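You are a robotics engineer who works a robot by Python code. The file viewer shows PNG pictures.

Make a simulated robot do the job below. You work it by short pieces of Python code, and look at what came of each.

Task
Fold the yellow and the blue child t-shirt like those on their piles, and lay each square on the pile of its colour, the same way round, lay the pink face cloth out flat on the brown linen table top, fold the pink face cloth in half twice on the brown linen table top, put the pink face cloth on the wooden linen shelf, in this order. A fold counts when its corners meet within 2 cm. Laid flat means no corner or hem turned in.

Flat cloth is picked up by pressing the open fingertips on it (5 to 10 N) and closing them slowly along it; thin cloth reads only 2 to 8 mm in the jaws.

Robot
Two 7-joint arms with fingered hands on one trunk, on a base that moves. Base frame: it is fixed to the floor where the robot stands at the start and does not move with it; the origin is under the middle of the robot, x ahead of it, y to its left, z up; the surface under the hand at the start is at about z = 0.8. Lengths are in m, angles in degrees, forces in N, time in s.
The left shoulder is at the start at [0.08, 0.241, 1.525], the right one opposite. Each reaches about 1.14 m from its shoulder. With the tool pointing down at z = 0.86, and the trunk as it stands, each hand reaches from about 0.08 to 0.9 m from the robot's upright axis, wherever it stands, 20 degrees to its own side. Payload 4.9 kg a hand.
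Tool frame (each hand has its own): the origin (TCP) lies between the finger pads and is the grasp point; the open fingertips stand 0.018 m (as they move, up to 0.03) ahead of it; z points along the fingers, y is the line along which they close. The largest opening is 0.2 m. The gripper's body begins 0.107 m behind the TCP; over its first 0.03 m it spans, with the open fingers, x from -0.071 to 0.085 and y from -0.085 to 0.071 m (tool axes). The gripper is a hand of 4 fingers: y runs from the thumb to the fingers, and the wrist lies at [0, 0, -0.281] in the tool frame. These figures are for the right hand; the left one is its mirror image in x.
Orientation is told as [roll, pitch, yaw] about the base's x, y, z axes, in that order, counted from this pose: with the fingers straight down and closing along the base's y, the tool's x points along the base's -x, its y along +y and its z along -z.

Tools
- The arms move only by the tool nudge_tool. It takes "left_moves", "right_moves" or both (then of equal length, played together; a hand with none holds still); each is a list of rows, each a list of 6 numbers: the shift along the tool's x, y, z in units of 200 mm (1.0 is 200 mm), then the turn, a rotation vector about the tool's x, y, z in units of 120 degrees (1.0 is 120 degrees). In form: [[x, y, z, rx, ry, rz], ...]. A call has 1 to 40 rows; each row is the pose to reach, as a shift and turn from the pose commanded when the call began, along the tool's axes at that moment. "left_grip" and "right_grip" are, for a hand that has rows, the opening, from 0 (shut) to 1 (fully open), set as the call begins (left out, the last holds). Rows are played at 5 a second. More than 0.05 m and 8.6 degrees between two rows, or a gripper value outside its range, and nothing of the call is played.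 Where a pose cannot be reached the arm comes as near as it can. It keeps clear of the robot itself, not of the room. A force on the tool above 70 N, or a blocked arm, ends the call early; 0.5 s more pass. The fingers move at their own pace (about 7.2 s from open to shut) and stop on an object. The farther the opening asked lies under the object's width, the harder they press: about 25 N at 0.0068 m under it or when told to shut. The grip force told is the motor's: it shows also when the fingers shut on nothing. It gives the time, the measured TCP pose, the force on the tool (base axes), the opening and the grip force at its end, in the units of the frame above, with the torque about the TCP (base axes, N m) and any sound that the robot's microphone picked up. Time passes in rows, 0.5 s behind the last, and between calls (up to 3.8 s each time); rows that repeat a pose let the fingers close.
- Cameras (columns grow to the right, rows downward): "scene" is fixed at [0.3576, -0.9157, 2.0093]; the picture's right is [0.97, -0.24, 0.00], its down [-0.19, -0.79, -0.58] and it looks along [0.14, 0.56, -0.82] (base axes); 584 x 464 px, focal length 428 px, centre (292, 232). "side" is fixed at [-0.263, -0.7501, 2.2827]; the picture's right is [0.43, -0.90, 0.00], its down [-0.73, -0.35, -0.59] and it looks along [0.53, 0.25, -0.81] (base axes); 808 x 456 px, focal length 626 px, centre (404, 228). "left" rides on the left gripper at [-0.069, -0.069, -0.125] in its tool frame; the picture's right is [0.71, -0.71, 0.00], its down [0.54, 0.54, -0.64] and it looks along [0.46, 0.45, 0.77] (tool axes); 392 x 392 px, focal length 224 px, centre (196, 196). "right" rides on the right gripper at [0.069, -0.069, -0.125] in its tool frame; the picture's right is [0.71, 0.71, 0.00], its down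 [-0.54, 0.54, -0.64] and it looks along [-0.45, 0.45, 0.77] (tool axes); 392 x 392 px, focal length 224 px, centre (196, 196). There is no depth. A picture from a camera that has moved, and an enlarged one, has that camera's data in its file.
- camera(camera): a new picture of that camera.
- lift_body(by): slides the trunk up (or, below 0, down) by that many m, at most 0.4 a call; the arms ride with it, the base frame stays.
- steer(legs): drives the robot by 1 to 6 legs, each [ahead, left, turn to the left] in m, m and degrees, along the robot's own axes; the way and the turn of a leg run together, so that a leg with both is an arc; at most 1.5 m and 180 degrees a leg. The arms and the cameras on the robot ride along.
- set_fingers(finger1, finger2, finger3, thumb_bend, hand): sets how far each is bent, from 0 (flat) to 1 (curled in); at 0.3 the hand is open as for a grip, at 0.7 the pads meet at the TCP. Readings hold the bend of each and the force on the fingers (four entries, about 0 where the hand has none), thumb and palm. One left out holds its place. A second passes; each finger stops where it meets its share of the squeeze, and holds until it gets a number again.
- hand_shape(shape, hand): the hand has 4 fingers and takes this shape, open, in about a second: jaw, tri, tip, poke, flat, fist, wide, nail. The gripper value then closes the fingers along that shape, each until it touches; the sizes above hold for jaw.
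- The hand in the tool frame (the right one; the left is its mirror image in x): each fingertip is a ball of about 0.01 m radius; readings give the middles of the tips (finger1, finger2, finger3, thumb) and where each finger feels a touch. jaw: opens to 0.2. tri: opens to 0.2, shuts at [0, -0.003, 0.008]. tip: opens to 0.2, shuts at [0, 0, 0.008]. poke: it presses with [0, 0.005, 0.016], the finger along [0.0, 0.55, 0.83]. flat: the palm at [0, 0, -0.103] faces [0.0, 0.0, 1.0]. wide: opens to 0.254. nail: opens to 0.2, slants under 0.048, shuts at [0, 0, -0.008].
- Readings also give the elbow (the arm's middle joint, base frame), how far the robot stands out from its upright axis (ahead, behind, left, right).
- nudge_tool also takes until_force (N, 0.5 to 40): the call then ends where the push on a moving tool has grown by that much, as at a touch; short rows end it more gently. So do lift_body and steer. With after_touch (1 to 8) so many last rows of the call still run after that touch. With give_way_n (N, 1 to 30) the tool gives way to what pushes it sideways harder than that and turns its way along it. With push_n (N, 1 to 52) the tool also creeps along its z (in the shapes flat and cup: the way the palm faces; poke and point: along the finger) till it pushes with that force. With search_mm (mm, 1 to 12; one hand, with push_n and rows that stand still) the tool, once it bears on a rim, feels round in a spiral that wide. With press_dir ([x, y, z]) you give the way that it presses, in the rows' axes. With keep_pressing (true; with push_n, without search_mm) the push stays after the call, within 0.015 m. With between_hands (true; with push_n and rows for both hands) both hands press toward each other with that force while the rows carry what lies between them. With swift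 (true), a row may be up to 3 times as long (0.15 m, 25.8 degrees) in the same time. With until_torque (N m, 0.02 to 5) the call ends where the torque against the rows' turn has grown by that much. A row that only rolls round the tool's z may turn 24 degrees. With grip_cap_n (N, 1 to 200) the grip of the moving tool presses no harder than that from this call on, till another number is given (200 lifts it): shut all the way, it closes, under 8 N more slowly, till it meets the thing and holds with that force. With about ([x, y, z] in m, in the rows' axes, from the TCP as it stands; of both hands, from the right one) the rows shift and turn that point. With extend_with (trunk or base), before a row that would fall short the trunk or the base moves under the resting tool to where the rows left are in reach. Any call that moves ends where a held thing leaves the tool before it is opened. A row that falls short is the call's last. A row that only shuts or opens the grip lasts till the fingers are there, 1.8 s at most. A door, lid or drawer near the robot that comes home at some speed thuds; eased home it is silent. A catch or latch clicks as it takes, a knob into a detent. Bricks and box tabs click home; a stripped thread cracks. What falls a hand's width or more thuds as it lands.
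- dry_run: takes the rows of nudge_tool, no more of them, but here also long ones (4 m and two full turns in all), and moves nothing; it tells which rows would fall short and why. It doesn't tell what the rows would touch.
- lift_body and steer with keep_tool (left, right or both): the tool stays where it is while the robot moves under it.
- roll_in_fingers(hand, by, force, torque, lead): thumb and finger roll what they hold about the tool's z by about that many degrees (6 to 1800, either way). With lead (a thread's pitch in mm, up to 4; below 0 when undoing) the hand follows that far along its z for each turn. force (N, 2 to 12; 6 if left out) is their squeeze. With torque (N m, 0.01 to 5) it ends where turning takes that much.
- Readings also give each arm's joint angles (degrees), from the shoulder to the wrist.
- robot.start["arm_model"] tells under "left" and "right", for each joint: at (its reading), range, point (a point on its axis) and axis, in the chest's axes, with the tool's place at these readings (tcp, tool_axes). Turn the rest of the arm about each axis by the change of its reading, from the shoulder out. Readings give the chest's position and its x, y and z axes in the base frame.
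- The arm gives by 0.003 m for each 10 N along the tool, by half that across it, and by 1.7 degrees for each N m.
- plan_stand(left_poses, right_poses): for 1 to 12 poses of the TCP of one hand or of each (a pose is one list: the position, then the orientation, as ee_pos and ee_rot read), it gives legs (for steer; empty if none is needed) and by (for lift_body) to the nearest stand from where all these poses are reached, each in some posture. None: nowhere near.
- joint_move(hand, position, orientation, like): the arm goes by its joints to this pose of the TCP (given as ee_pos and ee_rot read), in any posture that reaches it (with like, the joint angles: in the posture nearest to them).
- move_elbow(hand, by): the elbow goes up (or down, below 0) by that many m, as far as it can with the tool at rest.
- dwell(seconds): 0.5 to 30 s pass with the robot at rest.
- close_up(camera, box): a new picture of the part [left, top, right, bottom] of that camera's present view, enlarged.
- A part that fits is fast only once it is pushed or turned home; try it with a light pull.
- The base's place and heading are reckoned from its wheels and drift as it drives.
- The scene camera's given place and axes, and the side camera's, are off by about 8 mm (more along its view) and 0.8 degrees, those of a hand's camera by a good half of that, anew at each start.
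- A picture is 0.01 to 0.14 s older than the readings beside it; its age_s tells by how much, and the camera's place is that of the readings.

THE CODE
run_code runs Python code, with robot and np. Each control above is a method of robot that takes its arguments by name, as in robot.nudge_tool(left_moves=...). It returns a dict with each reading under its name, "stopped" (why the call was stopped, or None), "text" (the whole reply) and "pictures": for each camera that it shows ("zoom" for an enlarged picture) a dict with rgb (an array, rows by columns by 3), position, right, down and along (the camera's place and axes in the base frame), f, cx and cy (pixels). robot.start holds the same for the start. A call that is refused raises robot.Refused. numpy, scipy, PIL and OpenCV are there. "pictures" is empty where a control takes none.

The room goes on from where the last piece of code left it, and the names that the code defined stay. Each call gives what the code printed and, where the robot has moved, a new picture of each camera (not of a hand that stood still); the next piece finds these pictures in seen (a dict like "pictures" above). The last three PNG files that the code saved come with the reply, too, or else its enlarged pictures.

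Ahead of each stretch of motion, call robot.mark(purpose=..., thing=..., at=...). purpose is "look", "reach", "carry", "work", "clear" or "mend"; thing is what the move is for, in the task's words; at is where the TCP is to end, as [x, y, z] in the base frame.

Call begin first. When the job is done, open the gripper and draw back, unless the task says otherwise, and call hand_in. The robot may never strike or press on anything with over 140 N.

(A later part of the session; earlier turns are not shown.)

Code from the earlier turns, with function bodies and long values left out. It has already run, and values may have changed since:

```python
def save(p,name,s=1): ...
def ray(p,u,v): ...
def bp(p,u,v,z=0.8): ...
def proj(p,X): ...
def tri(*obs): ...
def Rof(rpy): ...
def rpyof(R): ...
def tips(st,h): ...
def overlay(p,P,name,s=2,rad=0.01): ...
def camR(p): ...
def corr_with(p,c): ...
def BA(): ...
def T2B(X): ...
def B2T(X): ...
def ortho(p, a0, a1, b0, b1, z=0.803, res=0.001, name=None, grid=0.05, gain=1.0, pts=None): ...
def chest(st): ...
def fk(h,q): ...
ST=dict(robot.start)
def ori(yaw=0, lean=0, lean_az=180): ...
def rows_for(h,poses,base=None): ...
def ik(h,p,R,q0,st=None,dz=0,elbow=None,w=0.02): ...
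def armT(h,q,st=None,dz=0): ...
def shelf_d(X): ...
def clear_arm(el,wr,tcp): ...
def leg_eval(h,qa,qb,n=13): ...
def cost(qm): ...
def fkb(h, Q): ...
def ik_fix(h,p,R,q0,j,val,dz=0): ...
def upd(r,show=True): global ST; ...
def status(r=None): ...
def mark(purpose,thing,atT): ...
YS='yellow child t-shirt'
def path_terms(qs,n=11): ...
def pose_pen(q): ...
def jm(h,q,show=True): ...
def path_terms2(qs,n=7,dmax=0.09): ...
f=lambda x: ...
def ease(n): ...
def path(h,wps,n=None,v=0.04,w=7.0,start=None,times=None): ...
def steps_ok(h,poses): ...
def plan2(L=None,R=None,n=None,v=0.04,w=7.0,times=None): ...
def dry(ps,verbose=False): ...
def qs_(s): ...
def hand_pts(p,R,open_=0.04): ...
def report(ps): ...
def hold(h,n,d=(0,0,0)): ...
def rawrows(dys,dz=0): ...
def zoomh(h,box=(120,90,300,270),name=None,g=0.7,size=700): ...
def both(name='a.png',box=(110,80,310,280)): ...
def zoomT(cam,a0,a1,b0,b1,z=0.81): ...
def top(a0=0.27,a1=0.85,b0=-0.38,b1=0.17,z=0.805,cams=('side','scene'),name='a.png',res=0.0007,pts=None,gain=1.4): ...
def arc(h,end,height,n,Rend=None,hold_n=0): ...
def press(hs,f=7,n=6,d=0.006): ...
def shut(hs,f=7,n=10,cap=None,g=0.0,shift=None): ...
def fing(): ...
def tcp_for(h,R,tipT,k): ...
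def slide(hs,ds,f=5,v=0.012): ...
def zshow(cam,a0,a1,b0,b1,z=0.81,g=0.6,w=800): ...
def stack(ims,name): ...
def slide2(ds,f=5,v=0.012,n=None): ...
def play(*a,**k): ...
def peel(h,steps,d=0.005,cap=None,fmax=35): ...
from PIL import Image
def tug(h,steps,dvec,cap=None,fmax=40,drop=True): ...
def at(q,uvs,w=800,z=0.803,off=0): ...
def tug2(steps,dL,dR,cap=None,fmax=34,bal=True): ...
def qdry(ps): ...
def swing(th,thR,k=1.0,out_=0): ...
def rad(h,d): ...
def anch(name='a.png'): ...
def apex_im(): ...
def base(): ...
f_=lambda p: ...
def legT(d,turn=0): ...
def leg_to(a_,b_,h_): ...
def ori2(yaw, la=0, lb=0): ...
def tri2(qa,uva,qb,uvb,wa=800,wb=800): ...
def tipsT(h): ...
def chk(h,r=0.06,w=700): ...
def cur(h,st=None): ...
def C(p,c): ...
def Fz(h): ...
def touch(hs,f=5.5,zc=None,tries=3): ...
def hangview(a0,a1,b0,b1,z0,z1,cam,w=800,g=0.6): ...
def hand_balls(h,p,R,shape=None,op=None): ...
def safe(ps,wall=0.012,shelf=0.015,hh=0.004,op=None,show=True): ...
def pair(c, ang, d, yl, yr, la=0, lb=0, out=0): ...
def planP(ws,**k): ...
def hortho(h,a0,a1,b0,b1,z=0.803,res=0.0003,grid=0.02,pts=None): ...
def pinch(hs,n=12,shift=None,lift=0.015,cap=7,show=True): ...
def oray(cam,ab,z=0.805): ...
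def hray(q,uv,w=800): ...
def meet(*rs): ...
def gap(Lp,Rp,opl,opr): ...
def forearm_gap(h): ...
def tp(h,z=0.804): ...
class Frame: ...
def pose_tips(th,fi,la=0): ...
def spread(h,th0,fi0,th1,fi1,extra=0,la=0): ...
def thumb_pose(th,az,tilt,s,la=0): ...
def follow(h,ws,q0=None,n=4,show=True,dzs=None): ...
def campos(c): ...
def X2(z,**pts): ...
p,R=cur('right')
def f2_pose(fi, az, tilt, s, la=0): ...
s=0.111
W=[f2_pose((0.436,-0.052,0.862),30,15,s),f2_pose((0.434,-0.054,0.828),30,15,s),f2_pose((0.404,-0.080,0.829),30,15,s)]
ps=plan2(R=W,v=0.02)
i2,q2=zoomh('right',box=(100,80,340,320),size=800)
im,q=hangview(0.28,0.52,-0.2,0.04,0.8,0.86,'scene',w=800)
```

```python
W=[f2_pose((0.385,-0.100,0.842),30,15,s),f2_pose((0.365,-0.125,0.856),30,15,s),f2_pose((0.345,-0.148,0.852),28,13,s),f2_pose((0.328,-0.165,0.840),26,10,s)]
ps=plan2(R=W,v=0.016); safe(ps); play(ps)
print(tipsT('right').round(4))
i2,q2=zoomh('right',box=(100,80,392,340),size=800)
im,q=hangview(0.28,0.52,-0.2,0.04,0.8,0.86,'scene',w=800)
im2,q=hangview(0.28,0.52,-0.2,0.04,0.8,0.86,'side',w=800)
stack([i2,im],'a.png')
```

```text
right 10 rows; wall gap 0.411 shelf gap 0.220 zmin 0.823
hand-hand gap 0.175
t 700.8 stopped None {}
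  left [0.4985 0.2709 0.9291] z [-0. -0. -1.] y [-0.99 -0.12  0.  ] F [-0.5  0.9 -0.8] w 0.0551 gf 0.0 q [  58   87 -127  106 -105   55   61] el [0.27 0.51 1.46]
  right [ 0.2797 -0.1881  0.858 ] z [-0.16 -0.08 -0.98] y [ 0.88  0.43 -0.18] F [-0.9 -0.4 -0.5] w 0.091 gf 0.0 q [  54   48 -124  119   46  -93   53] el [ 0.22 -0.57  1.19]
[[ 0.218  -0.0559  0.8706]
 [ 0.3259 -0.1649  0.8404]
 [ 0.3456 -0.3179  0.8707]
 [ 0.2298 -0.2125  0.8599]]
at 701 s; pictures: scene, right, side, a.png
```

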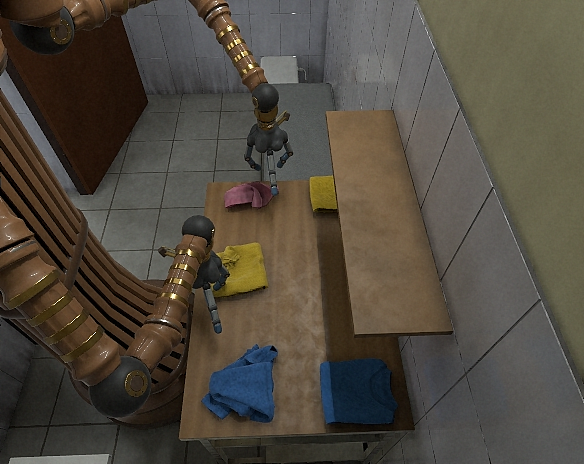

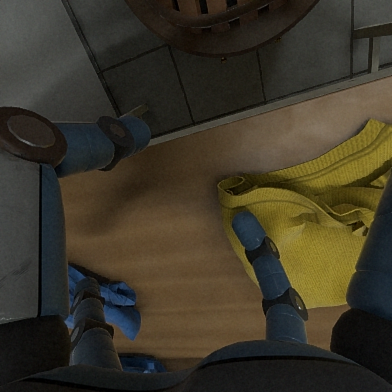

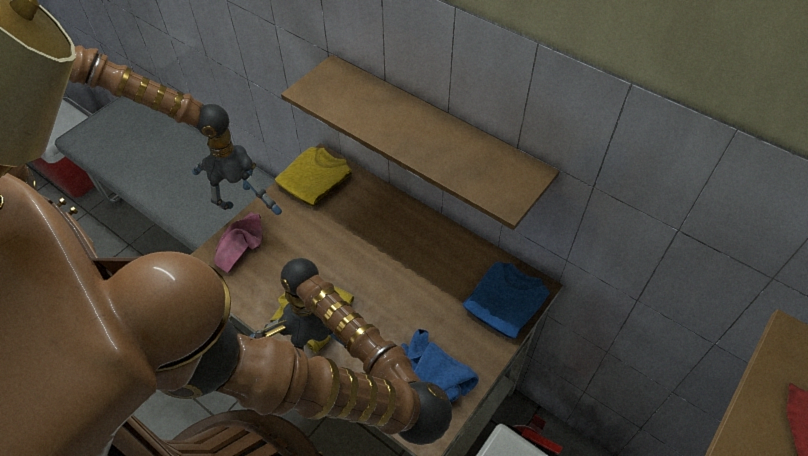

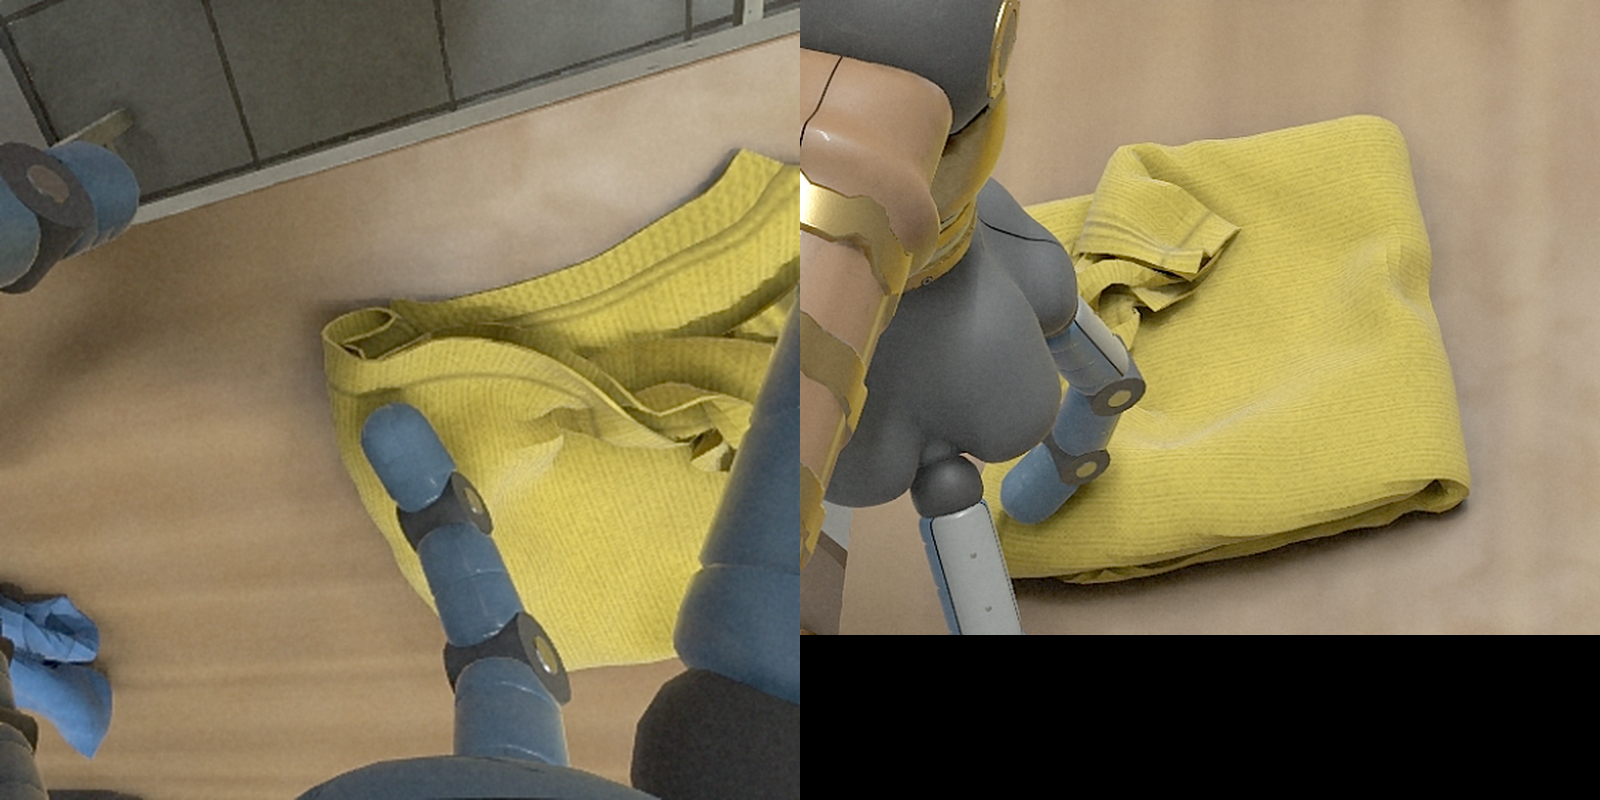

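```python
im,q=hangview(0.31,0.44,-0.11,0.02,0.81,0.84,'scene',w=800)
i3,q3=zoomh('left',box=(205,225,305,325),size=800)
stack([im,i3],'a.png')
qs=top(0.25,0.55,-0.23,0.07,z=0.82,res=0.000375,name='b.png')
```

```text
at 701 s; pictures: a.png, b.png
```

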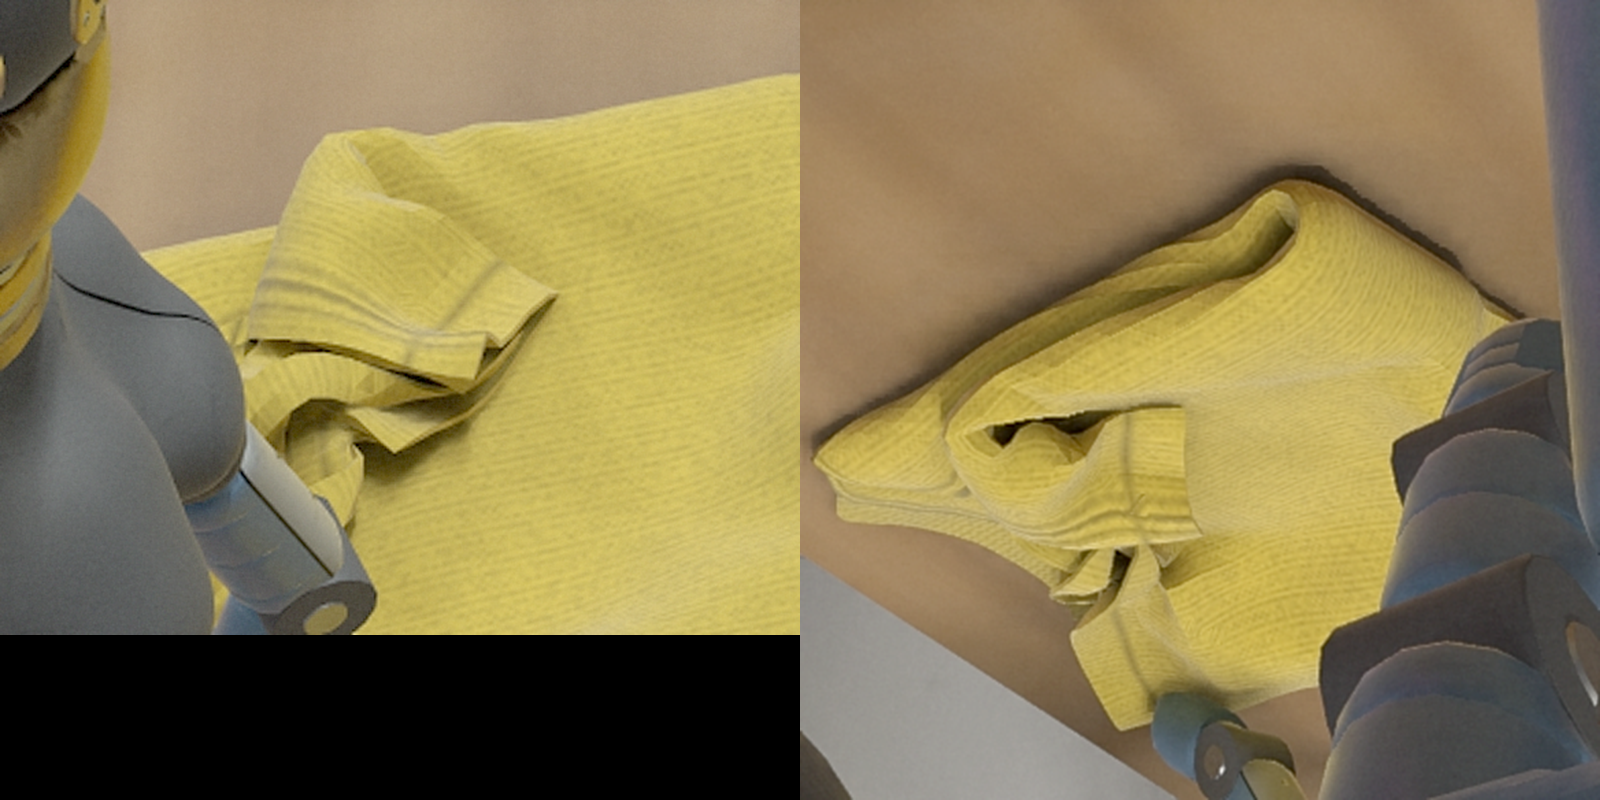

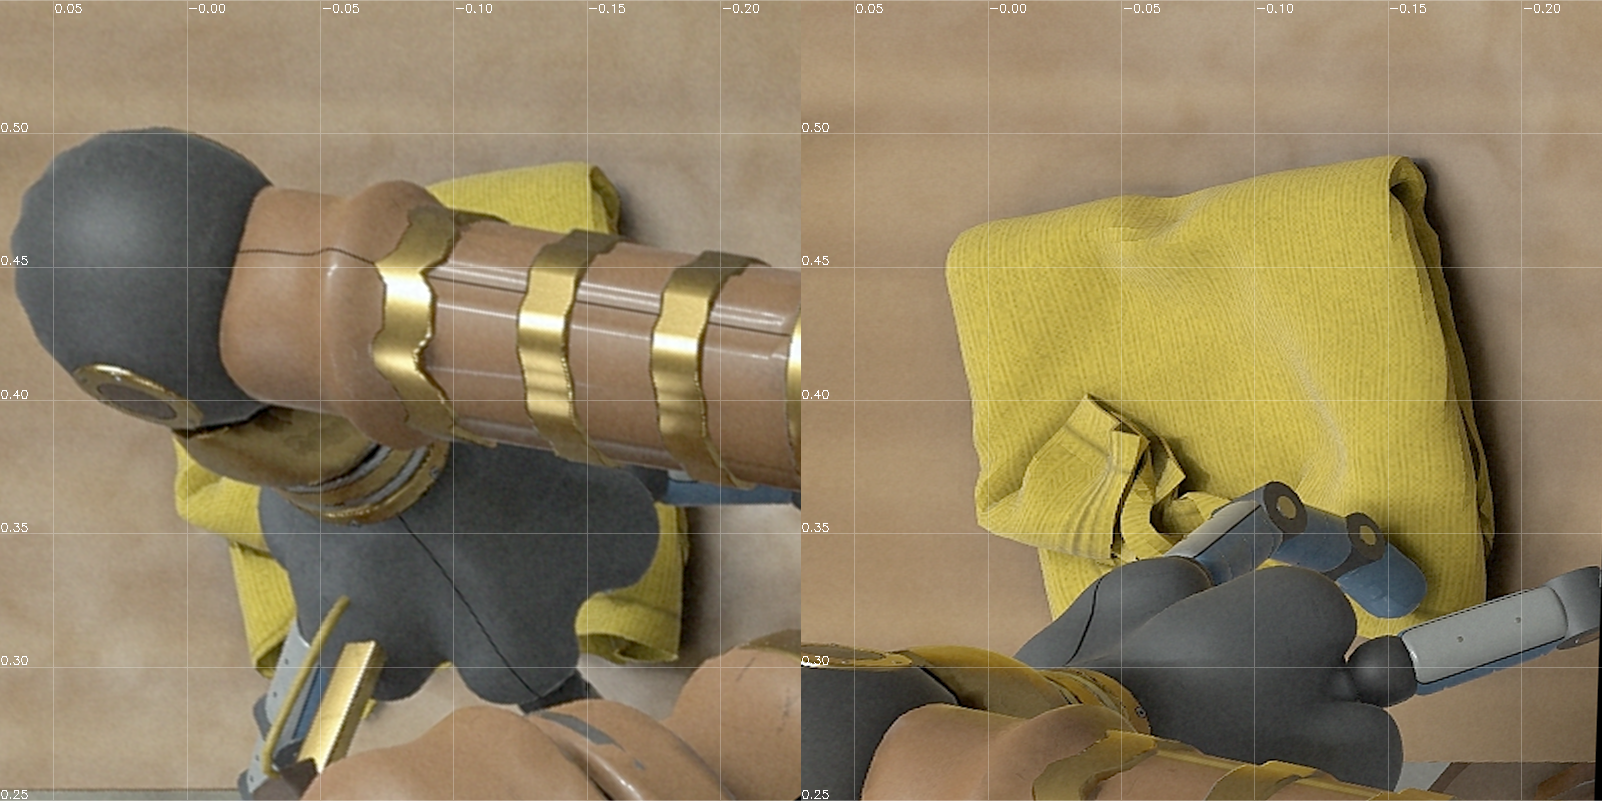

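```python
W=[f2_pose((0.345,-0.150,0.868),20,13,s),f2_pose((0.408,-0.078,0.858),-12,15,s),f2_pose((0.406,-0.072,0.8215),-15,15,s),f2_pose((0.376,-0.050,0.822),-15,15,s)]
W2=[f2_pose((0.355,-0.040,0.835),-15,15,s),f2_pose((0.332,-0.034,0.846),-13,14,s),f2_pose((0.303,-0.028,0.838),-10,10,s)]
print(qdry({'right':W+W2}))
mark('work',YS,W2[-1][0])
ps=plan2(R=W,v=0.022,times=[2,5,7,9.5]); safe(ps); play(ps)
print(tipsT('right').round(4))
i2,q2=zoomh('right',box=(100,80,340,320),size=800)
i3,q3=zoomh('left',box=(205,225,305,325),size=800)
stack([i2,i3],'a.png')
```

```text
(True, [])
right 15 rows; wall gap 0.398 shelf gap 0.204 zmin 0.812
hand-hand gap 0.116
t 704.3 stopped None {}
  left [0.4984 0.2709 0.9292] z [-0. -0. -1.] y [-0.99 -0.12  0.  ] F [-0.1  0.4 -0.4] w 0.0551 gf 0.1 q [  58   87 -127  106 -105   56   61] el [0.27 0.51 1.46]
  right [ 0.3266 -0.0374  0.8443] z [-0.25  0.06 -0.97] y [ 0.93 -0.25 -0.26] F [ 0.2 -0.3 -0.9] w 0.0904 gf 0.0 q [ 37  31 -99 101  45 -97  83] el [ 0.21 -0.43  1.12]
[[ 0.3681  0.1025  0.8566]
 [ 0.3758 -0.051   0.8217]
 [ 0.292  -0.1788  0.8568]
 [ 0.2733 -0.0231  0.8507]]
at 704 s; pictures: scene, right, side, a.png
```

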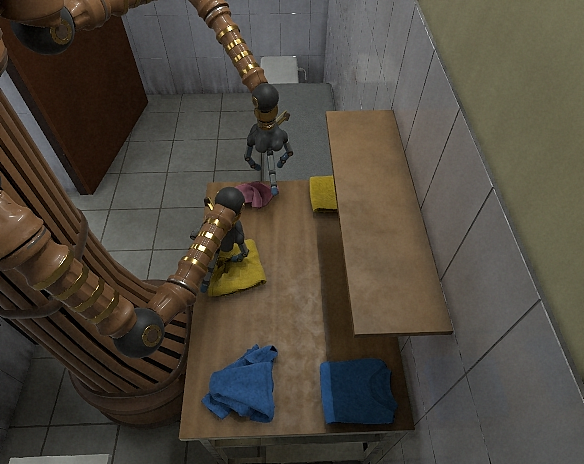

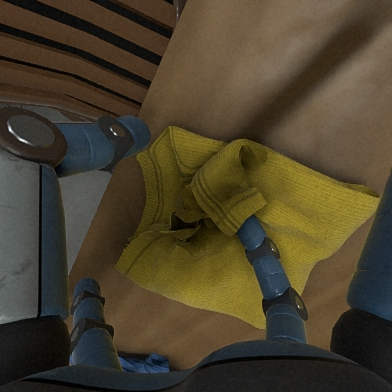

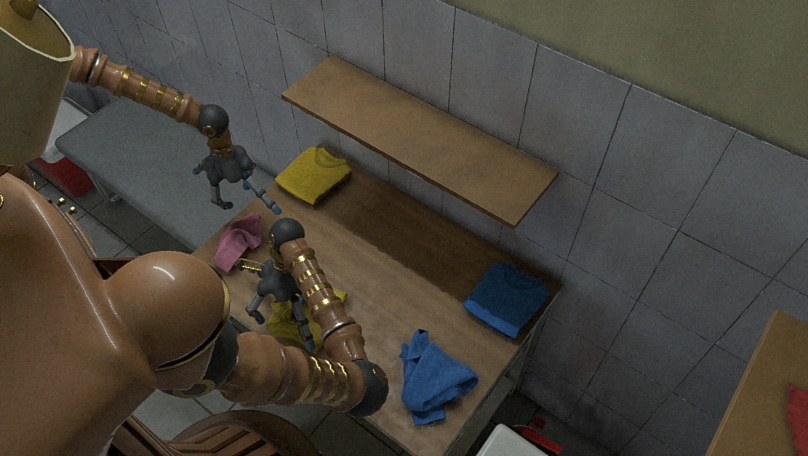

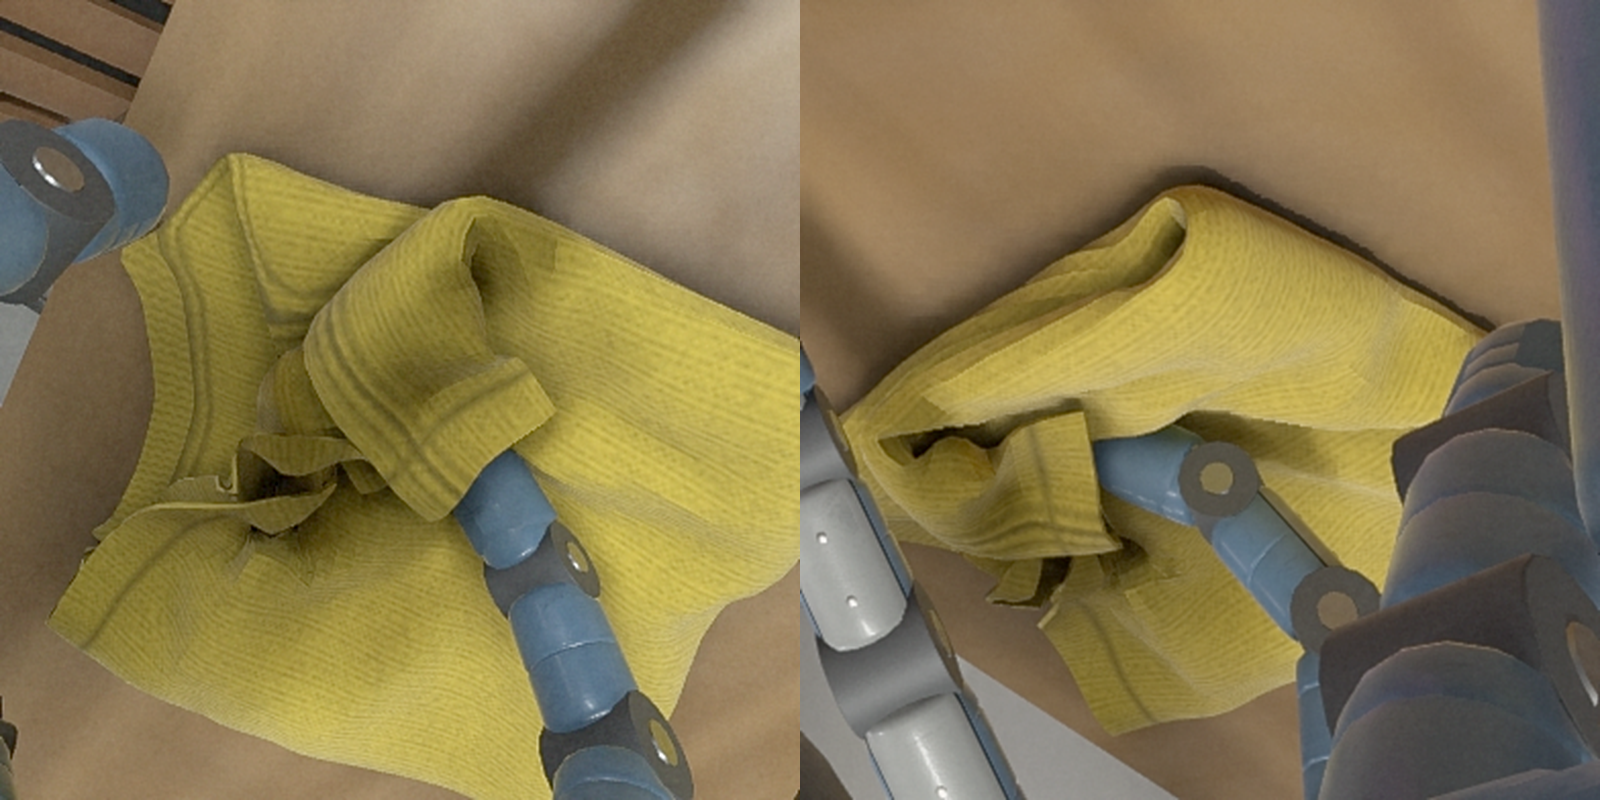

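```python
stack([hortho('right',0.23,0.53,-0.21,0.09,z=0.82,res=0.000375,pts=tp('right',0.82)),hortho('left',0.23,0.53,-0.21,0.09,z=0.82,res=0.000375)],'a.png')
```

```text
at 704 s; pictures: a.png
```

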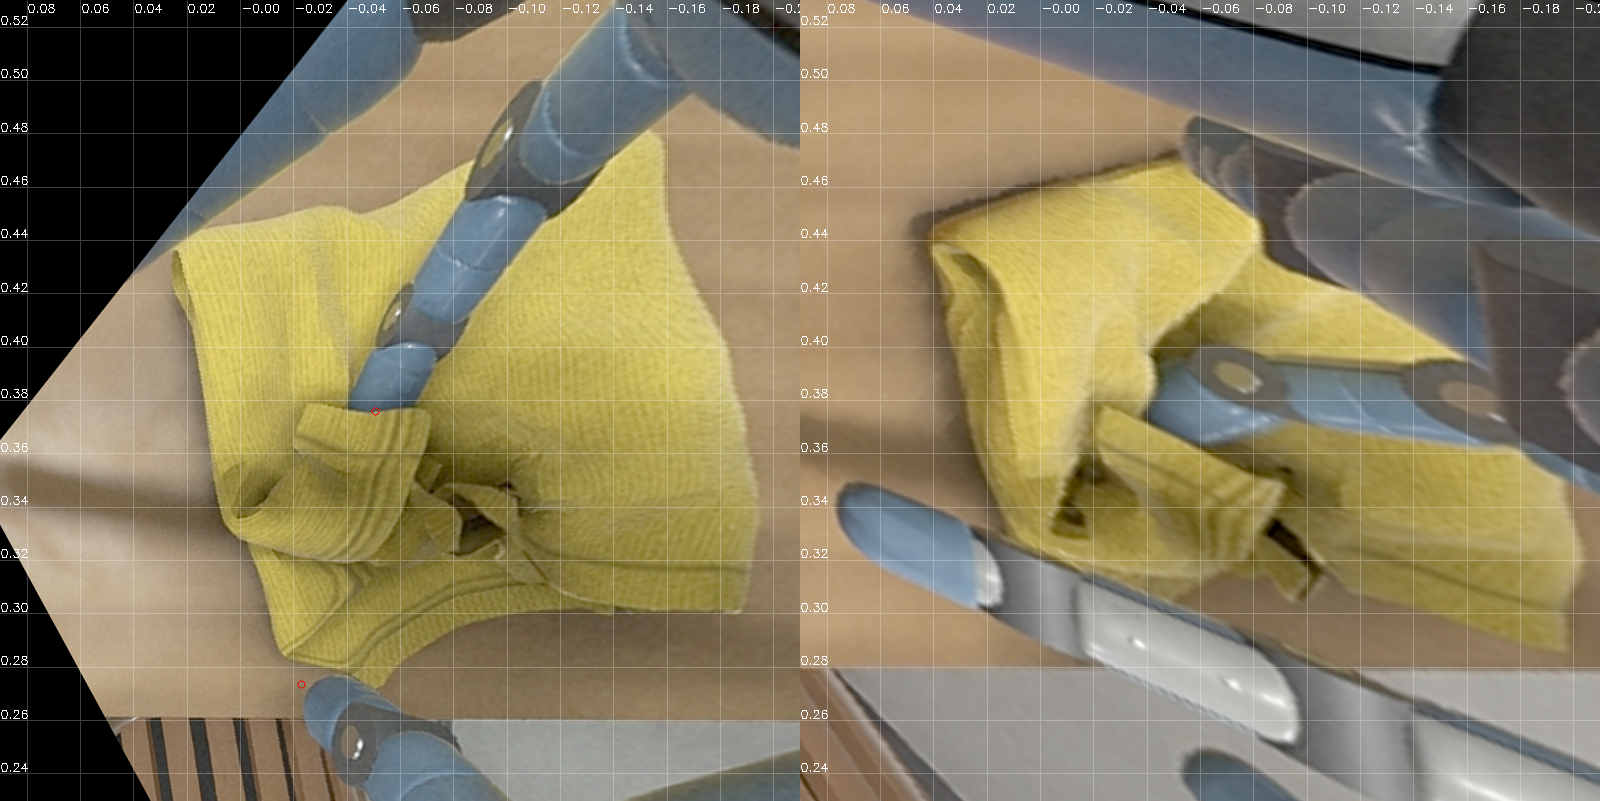

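```python
W2=[f2_pose((0.364,-0.047,0.832),-15,15,s),f2_pose((0.340,-0.041,0.843),-14,15,s),f2_pose((0.315,-0.036,0.845),-12,14,s),f2_pose((0.286,-0.032,0.837),-10,11,s)]
ps=plan2(R=W2,v=0.014); safe(ps); play(ps)
print(tipsT('right').round(4))
stack([hortho('right',0.23,0.53,-0.21,0.09,z=0.82,res=0.000375,pts=tp('right',0.82)),hortho('left',0.23,0.53,-0.21,0.09,z=0.82,res=0.000375)],'a.png')
qs=top(0.23,0.53,-0.21,0.09,z=0.815,res=0.000375,name='b.png')
```

```text
right 9 rows; wall gap 0.436 shelf gap 0.246 zmin 0.817
hand-hand gap 0.139
t 706.6 stopped None {}
  left [0.4984 0.271  0.9291] z [-0. -0. -1.] y [-0.99 -0.12  0.  ] F [ 0.2  0.2 -0.2] w 0.0551 gf 0.0 q [  58   87 -127  106 -105   56   61] el [0.27 0.51 1.46]
  right [ 0.234  -0.0224  0.8553] z [-0.19  0.03 -0.98] y [ 0.97 -0.17 -0.19] F [-0.7 -0.5  1.1] w 0.0914 gf 0.1 q [  42   30 -113  112   39  -98   91] el [ 0.19 -0.44  1.11]
[[ 0.2622  0.1206  0.8681]
 [ 0.2861 -0.0312  0.8365]
 [ 0.211  -0.1662  0.8677]
 [ 0.1793 -0.0128  0.8581]]
at 707 s; pictures: scene, right, side, a.png, b.png
```

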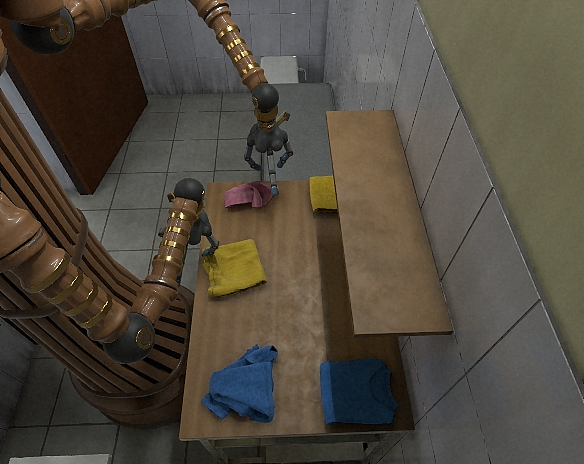

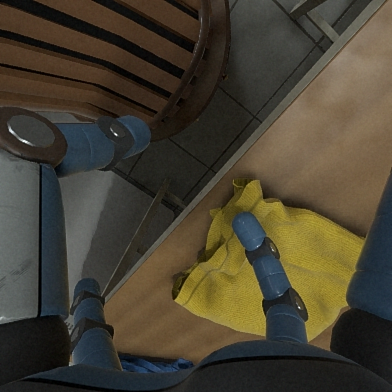

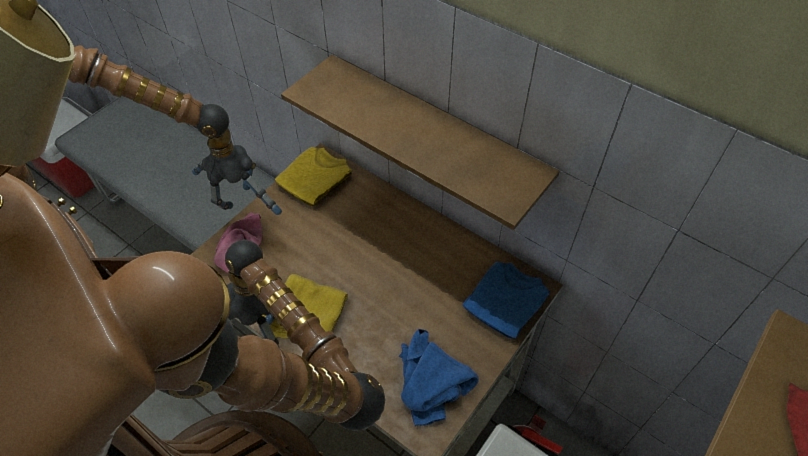

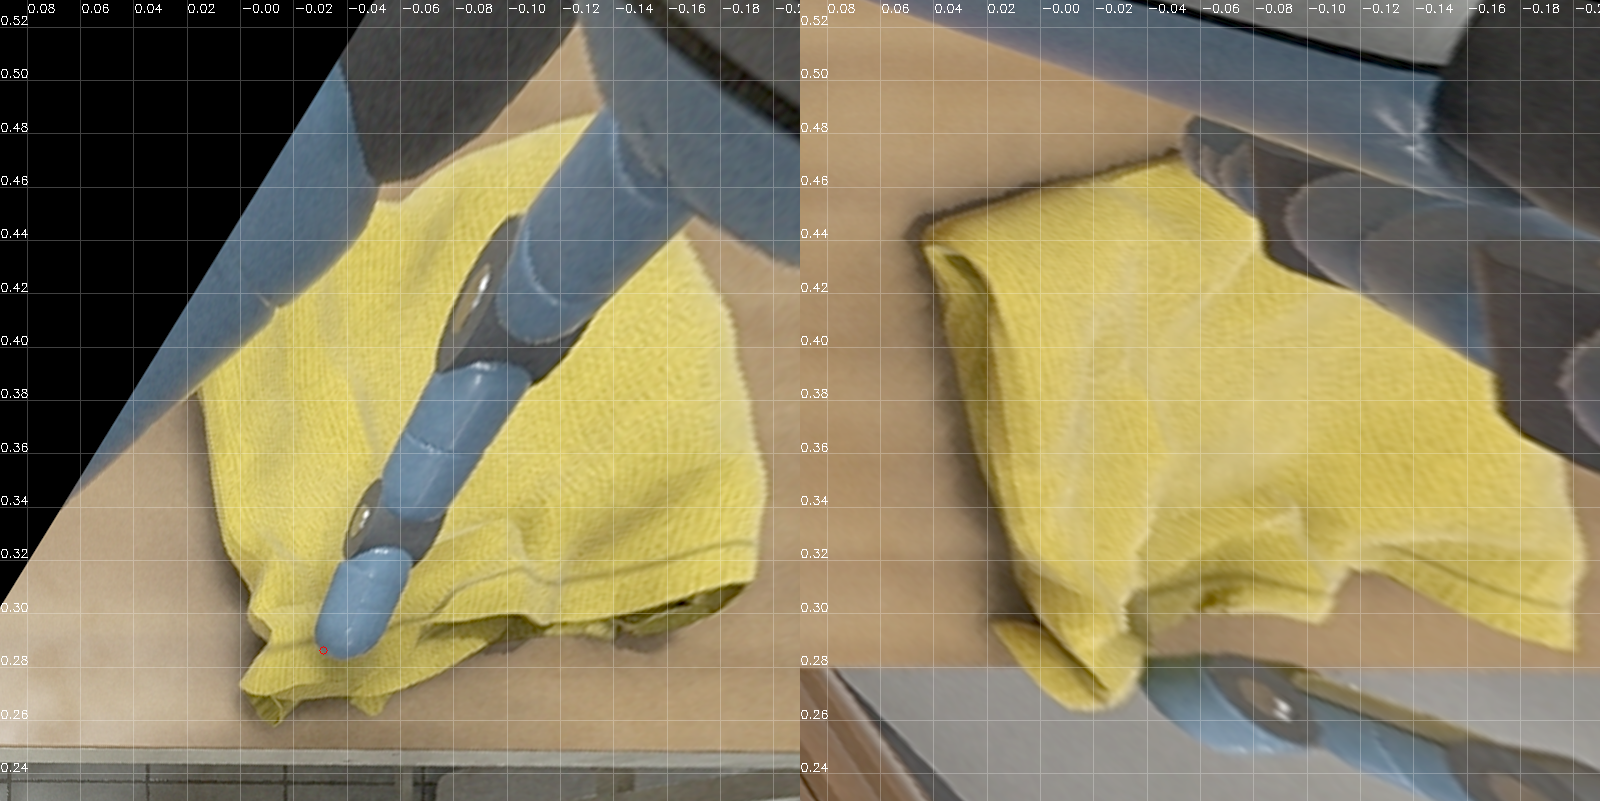

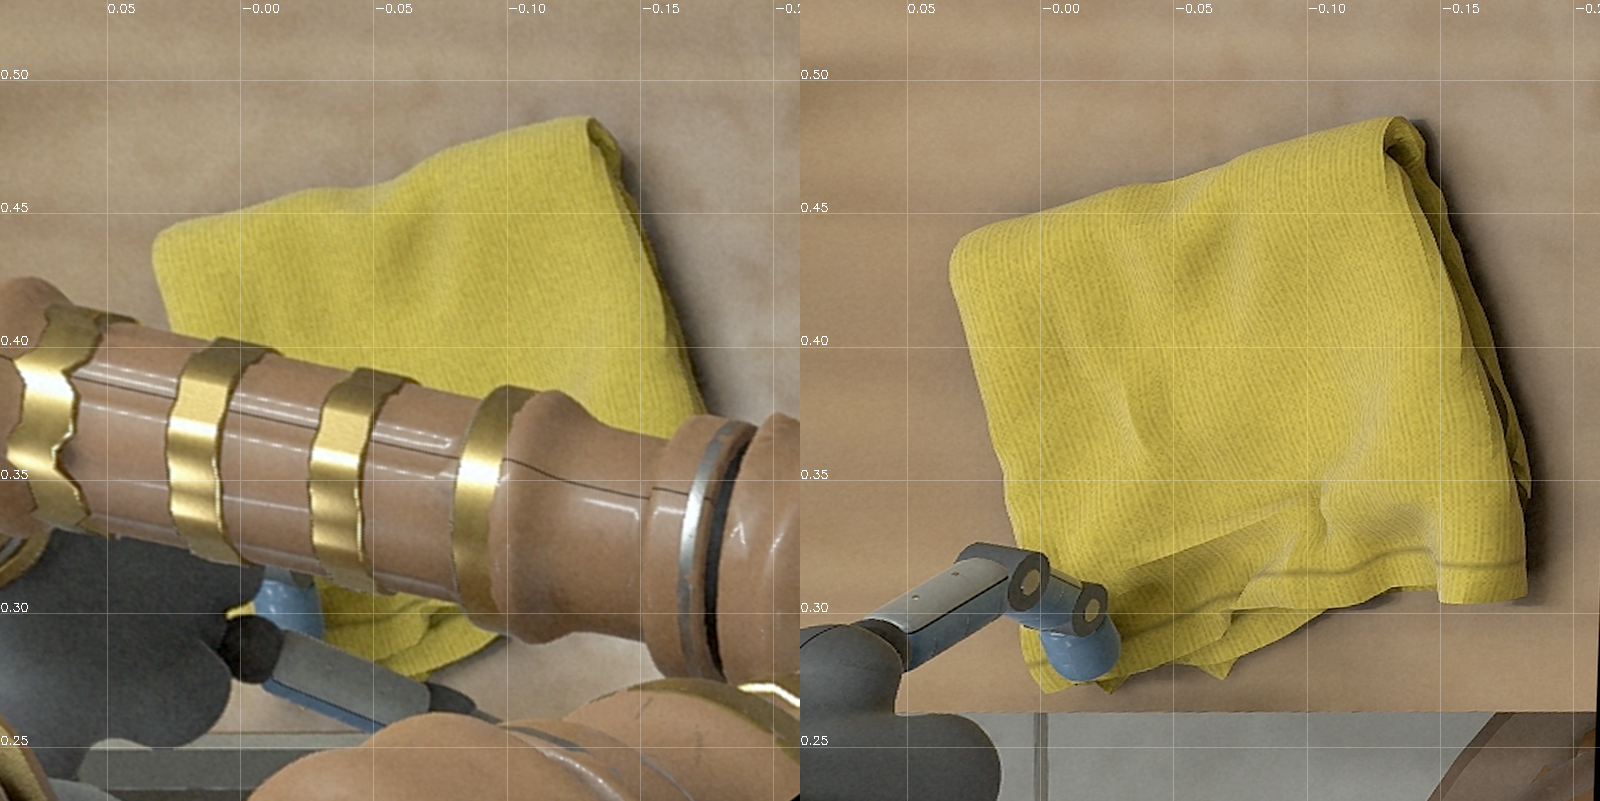

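```python
p,R=cur('right')
end=np.array([0.305,-0.175,0.885])
mark('reach',YS,np.array([0.315,-0.168,0.825]))
ps=plan2(R=[(p+[0.005,-0.01,0.035],ori2(-85,6)),(end,ori(8))],v=0.035)
safe(ps); play(ps,rg_=0.042/0.2)
i2,q2=zoomh('right',box=(110,70,350,310),size=800)
stack([i2,hortho('right',0.24,0.54,-0.22,0.08,z=0.81,res=0.000375)],'a.png')
i3,q3=zoomh('left',box=(195,215,315,335),size=800)
stack([i3,hortho('left',0.24,0.54,-0.22,0.08,z=0.81,res=0.000375)],'b.png')
qs=top(0.24,0.54,-0.22,0.08,z=0.81,res=0.000375,name='c.png')
```

```text
right 19 rows; wall gap 0.413 shelf gap 0.325 zmin 0.837
hand-hand gap 0.209
t 710.9 stopped None {}
  left [0.4984 0.2708 0.9292] z [-0. -0. -1.] y [-0.99 -0.12  0.  ] F [1.  0.4 0.3] w 0.0551 gf 0.0 q [  58   87 -127  106 -105   56   61] el [0.27 0.51 1.46]
  right [ 0.3045 -0.1757  0.8849] z [-0.  0. -1.] y [-0.14  0.99  0.  ] F [0.8 0.7 1.1] w 0.0424 gf 0.0 q [  39   70 -132  125   48  -71    3] el [ 0.34 -0.57  1.32]
at 711 s; pictures: scene, right, side, a.png, b.png, c.png
```

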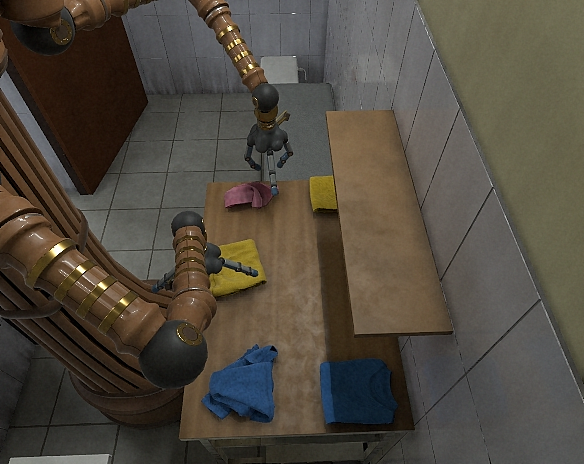

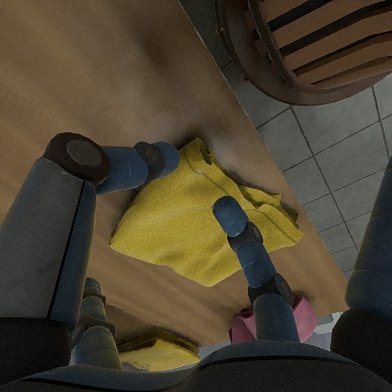

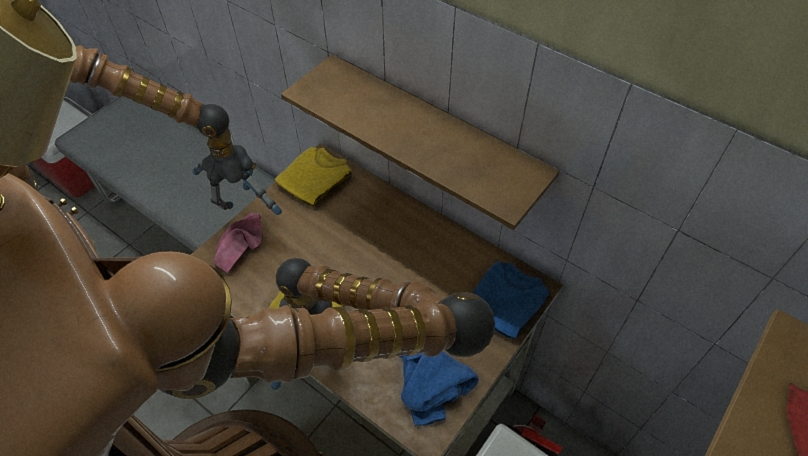

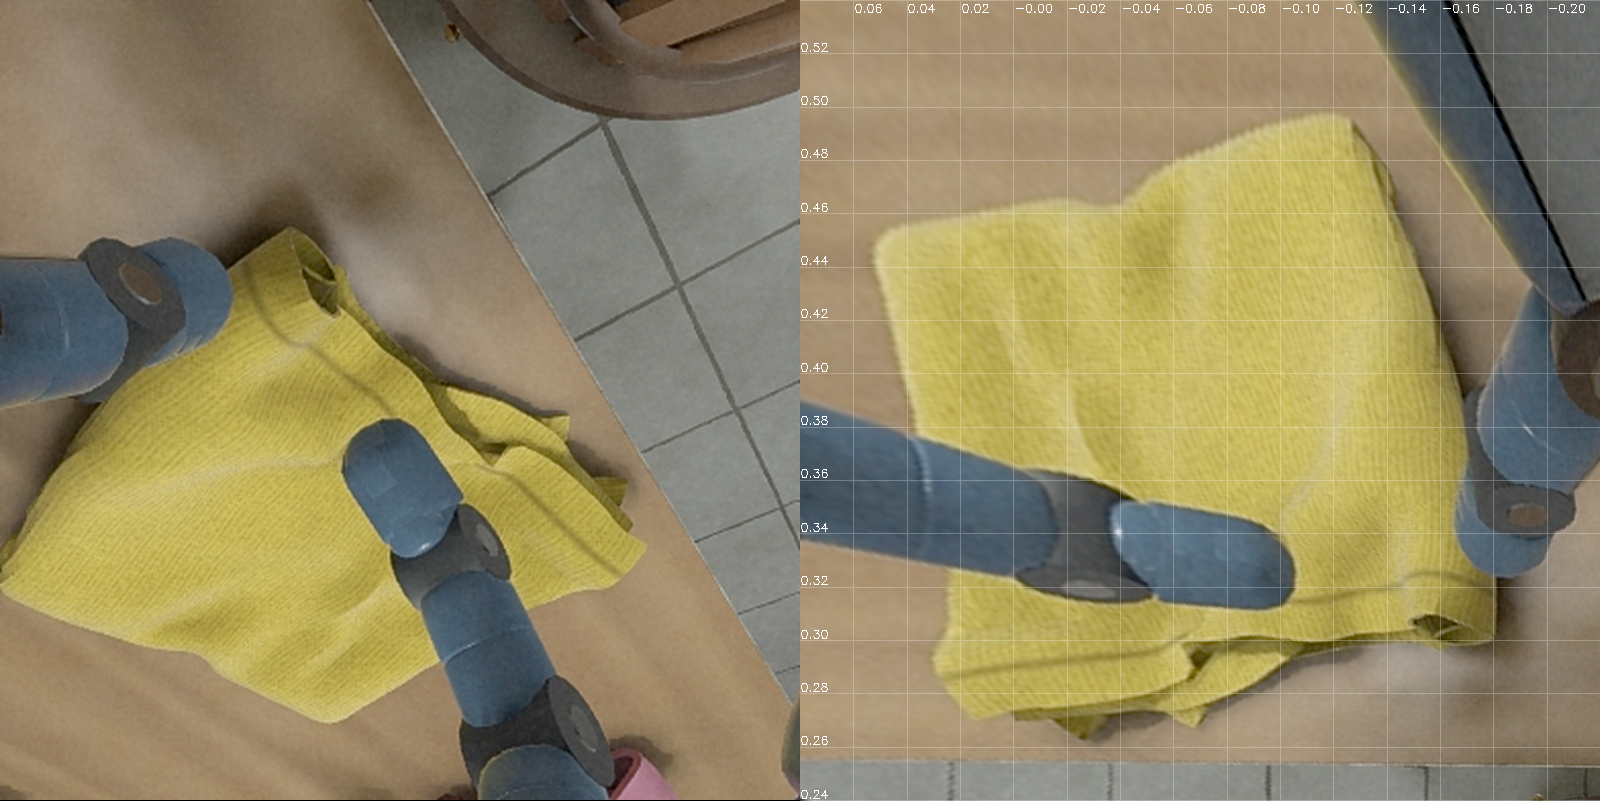

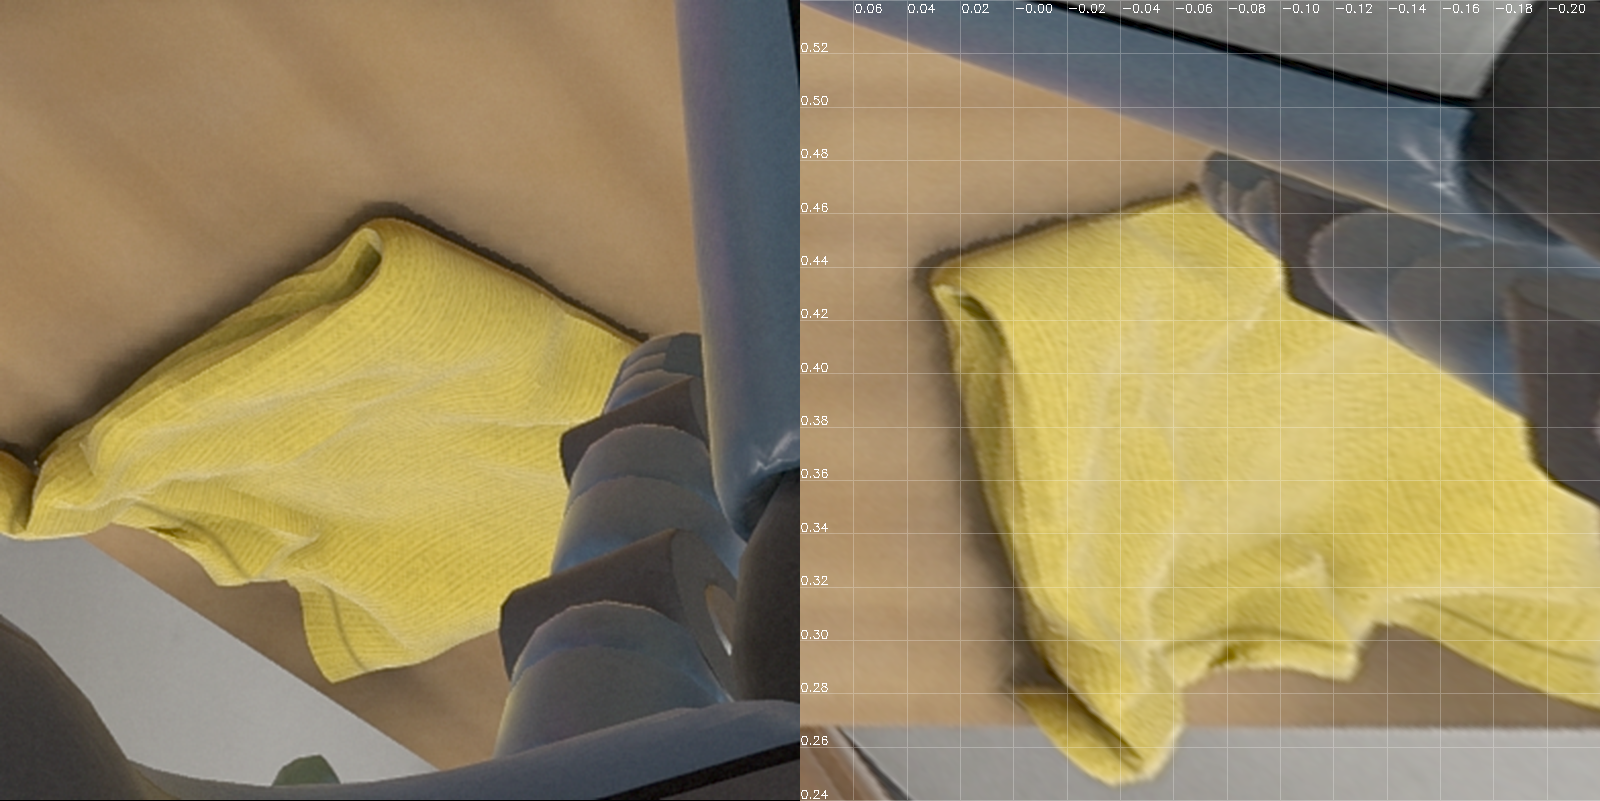

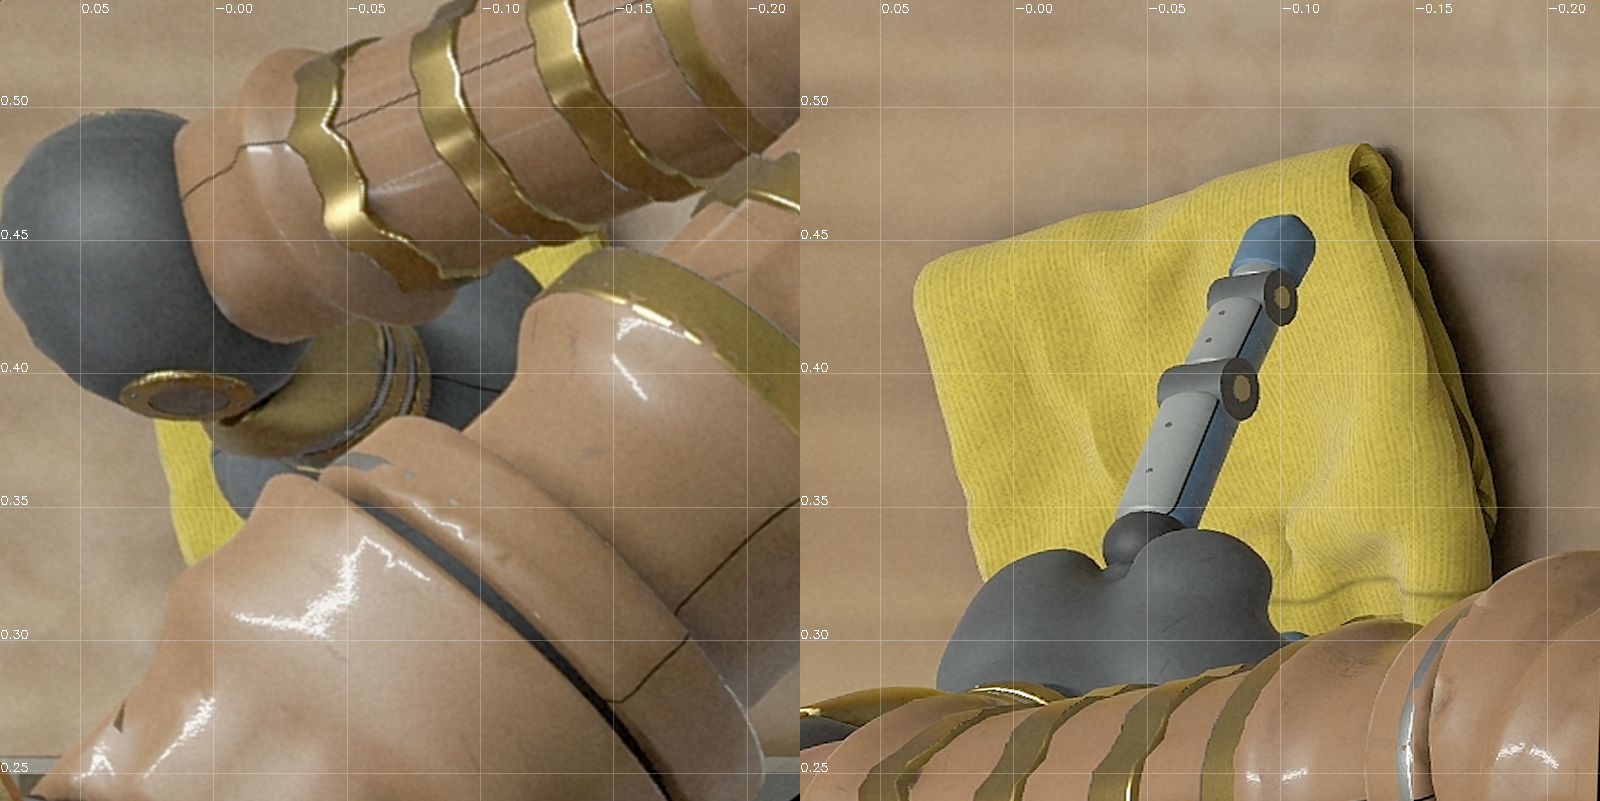

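```python
c=np.array([0.316,-0.168]); u=np.array([-np.sin(np.radians(6)),np.cos(np.radians(6))])
p1,R1=pose_tips(np.r_[c-u*0.031,0.8135],np.r_[c+u*0.031,0.8185])
mark('reach',YS,p1)
ps=plan2(R=[(p1+[0,0,0.02],R1),(p1,R1)],v=0.02); safe(ps); play(ps)
i0,q2=zoomh('right',box=(110,90,310,290),size=700)
shut(['right'],0,n=9,cap=7)
i2,q2=zoomh('right',box=(110,90,310,290),size=700)
stack([i0,i2],'a.png')
```

```text
right 4 rows; wall gap 0.402 shelf gap 0.317 zmin 0.803
hand-hand gap 0.269
t 712.1 stopped None {}
  left [0.4983 0.2708 0.9293] z [-0. -0. -1.] y [-0.99 -0.12  0.  ] F [1.  0.5 0.4] w 0.0551 gf 0.1 q [  58   87 -127  106 -105   56   61] el [0.27 0.51 1.46]
  right [ 0.316  -0.1683  0.8232] z [-0.01  0.08 -1.  ] y [-0.11  0.99  0.08] F [-0.9  0.1  0.8] w 0.0425 gf 0.0 q [  41   66 -134  117   45  -63   -1] el [ 0.32 -0.57  1.29]
t 715.8 stopped None {}
  left [0.4983 0.2709 0.9292] z [-0. -0. -1.] y [-0.99 -0.12  0.  ] F [1.  0.4 0.3] w 0.0551 gf 0.1 q [  58   87 -127  106 -105   56   61] el [0.27 0.51 1.46]
  right [ 0.3163 -0.1681  0.8247] z [-0.01  0.08 -1.  ] y [-0.1   0.99  0.08] F [-1.   1.   3.4] w 0.0 gf 7.3 q [  41   66 -134  117   45  -63   -1] el [ 0.32 -0.57  1.29]
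at 716 s; pictures: scene, right, side, a.png
```

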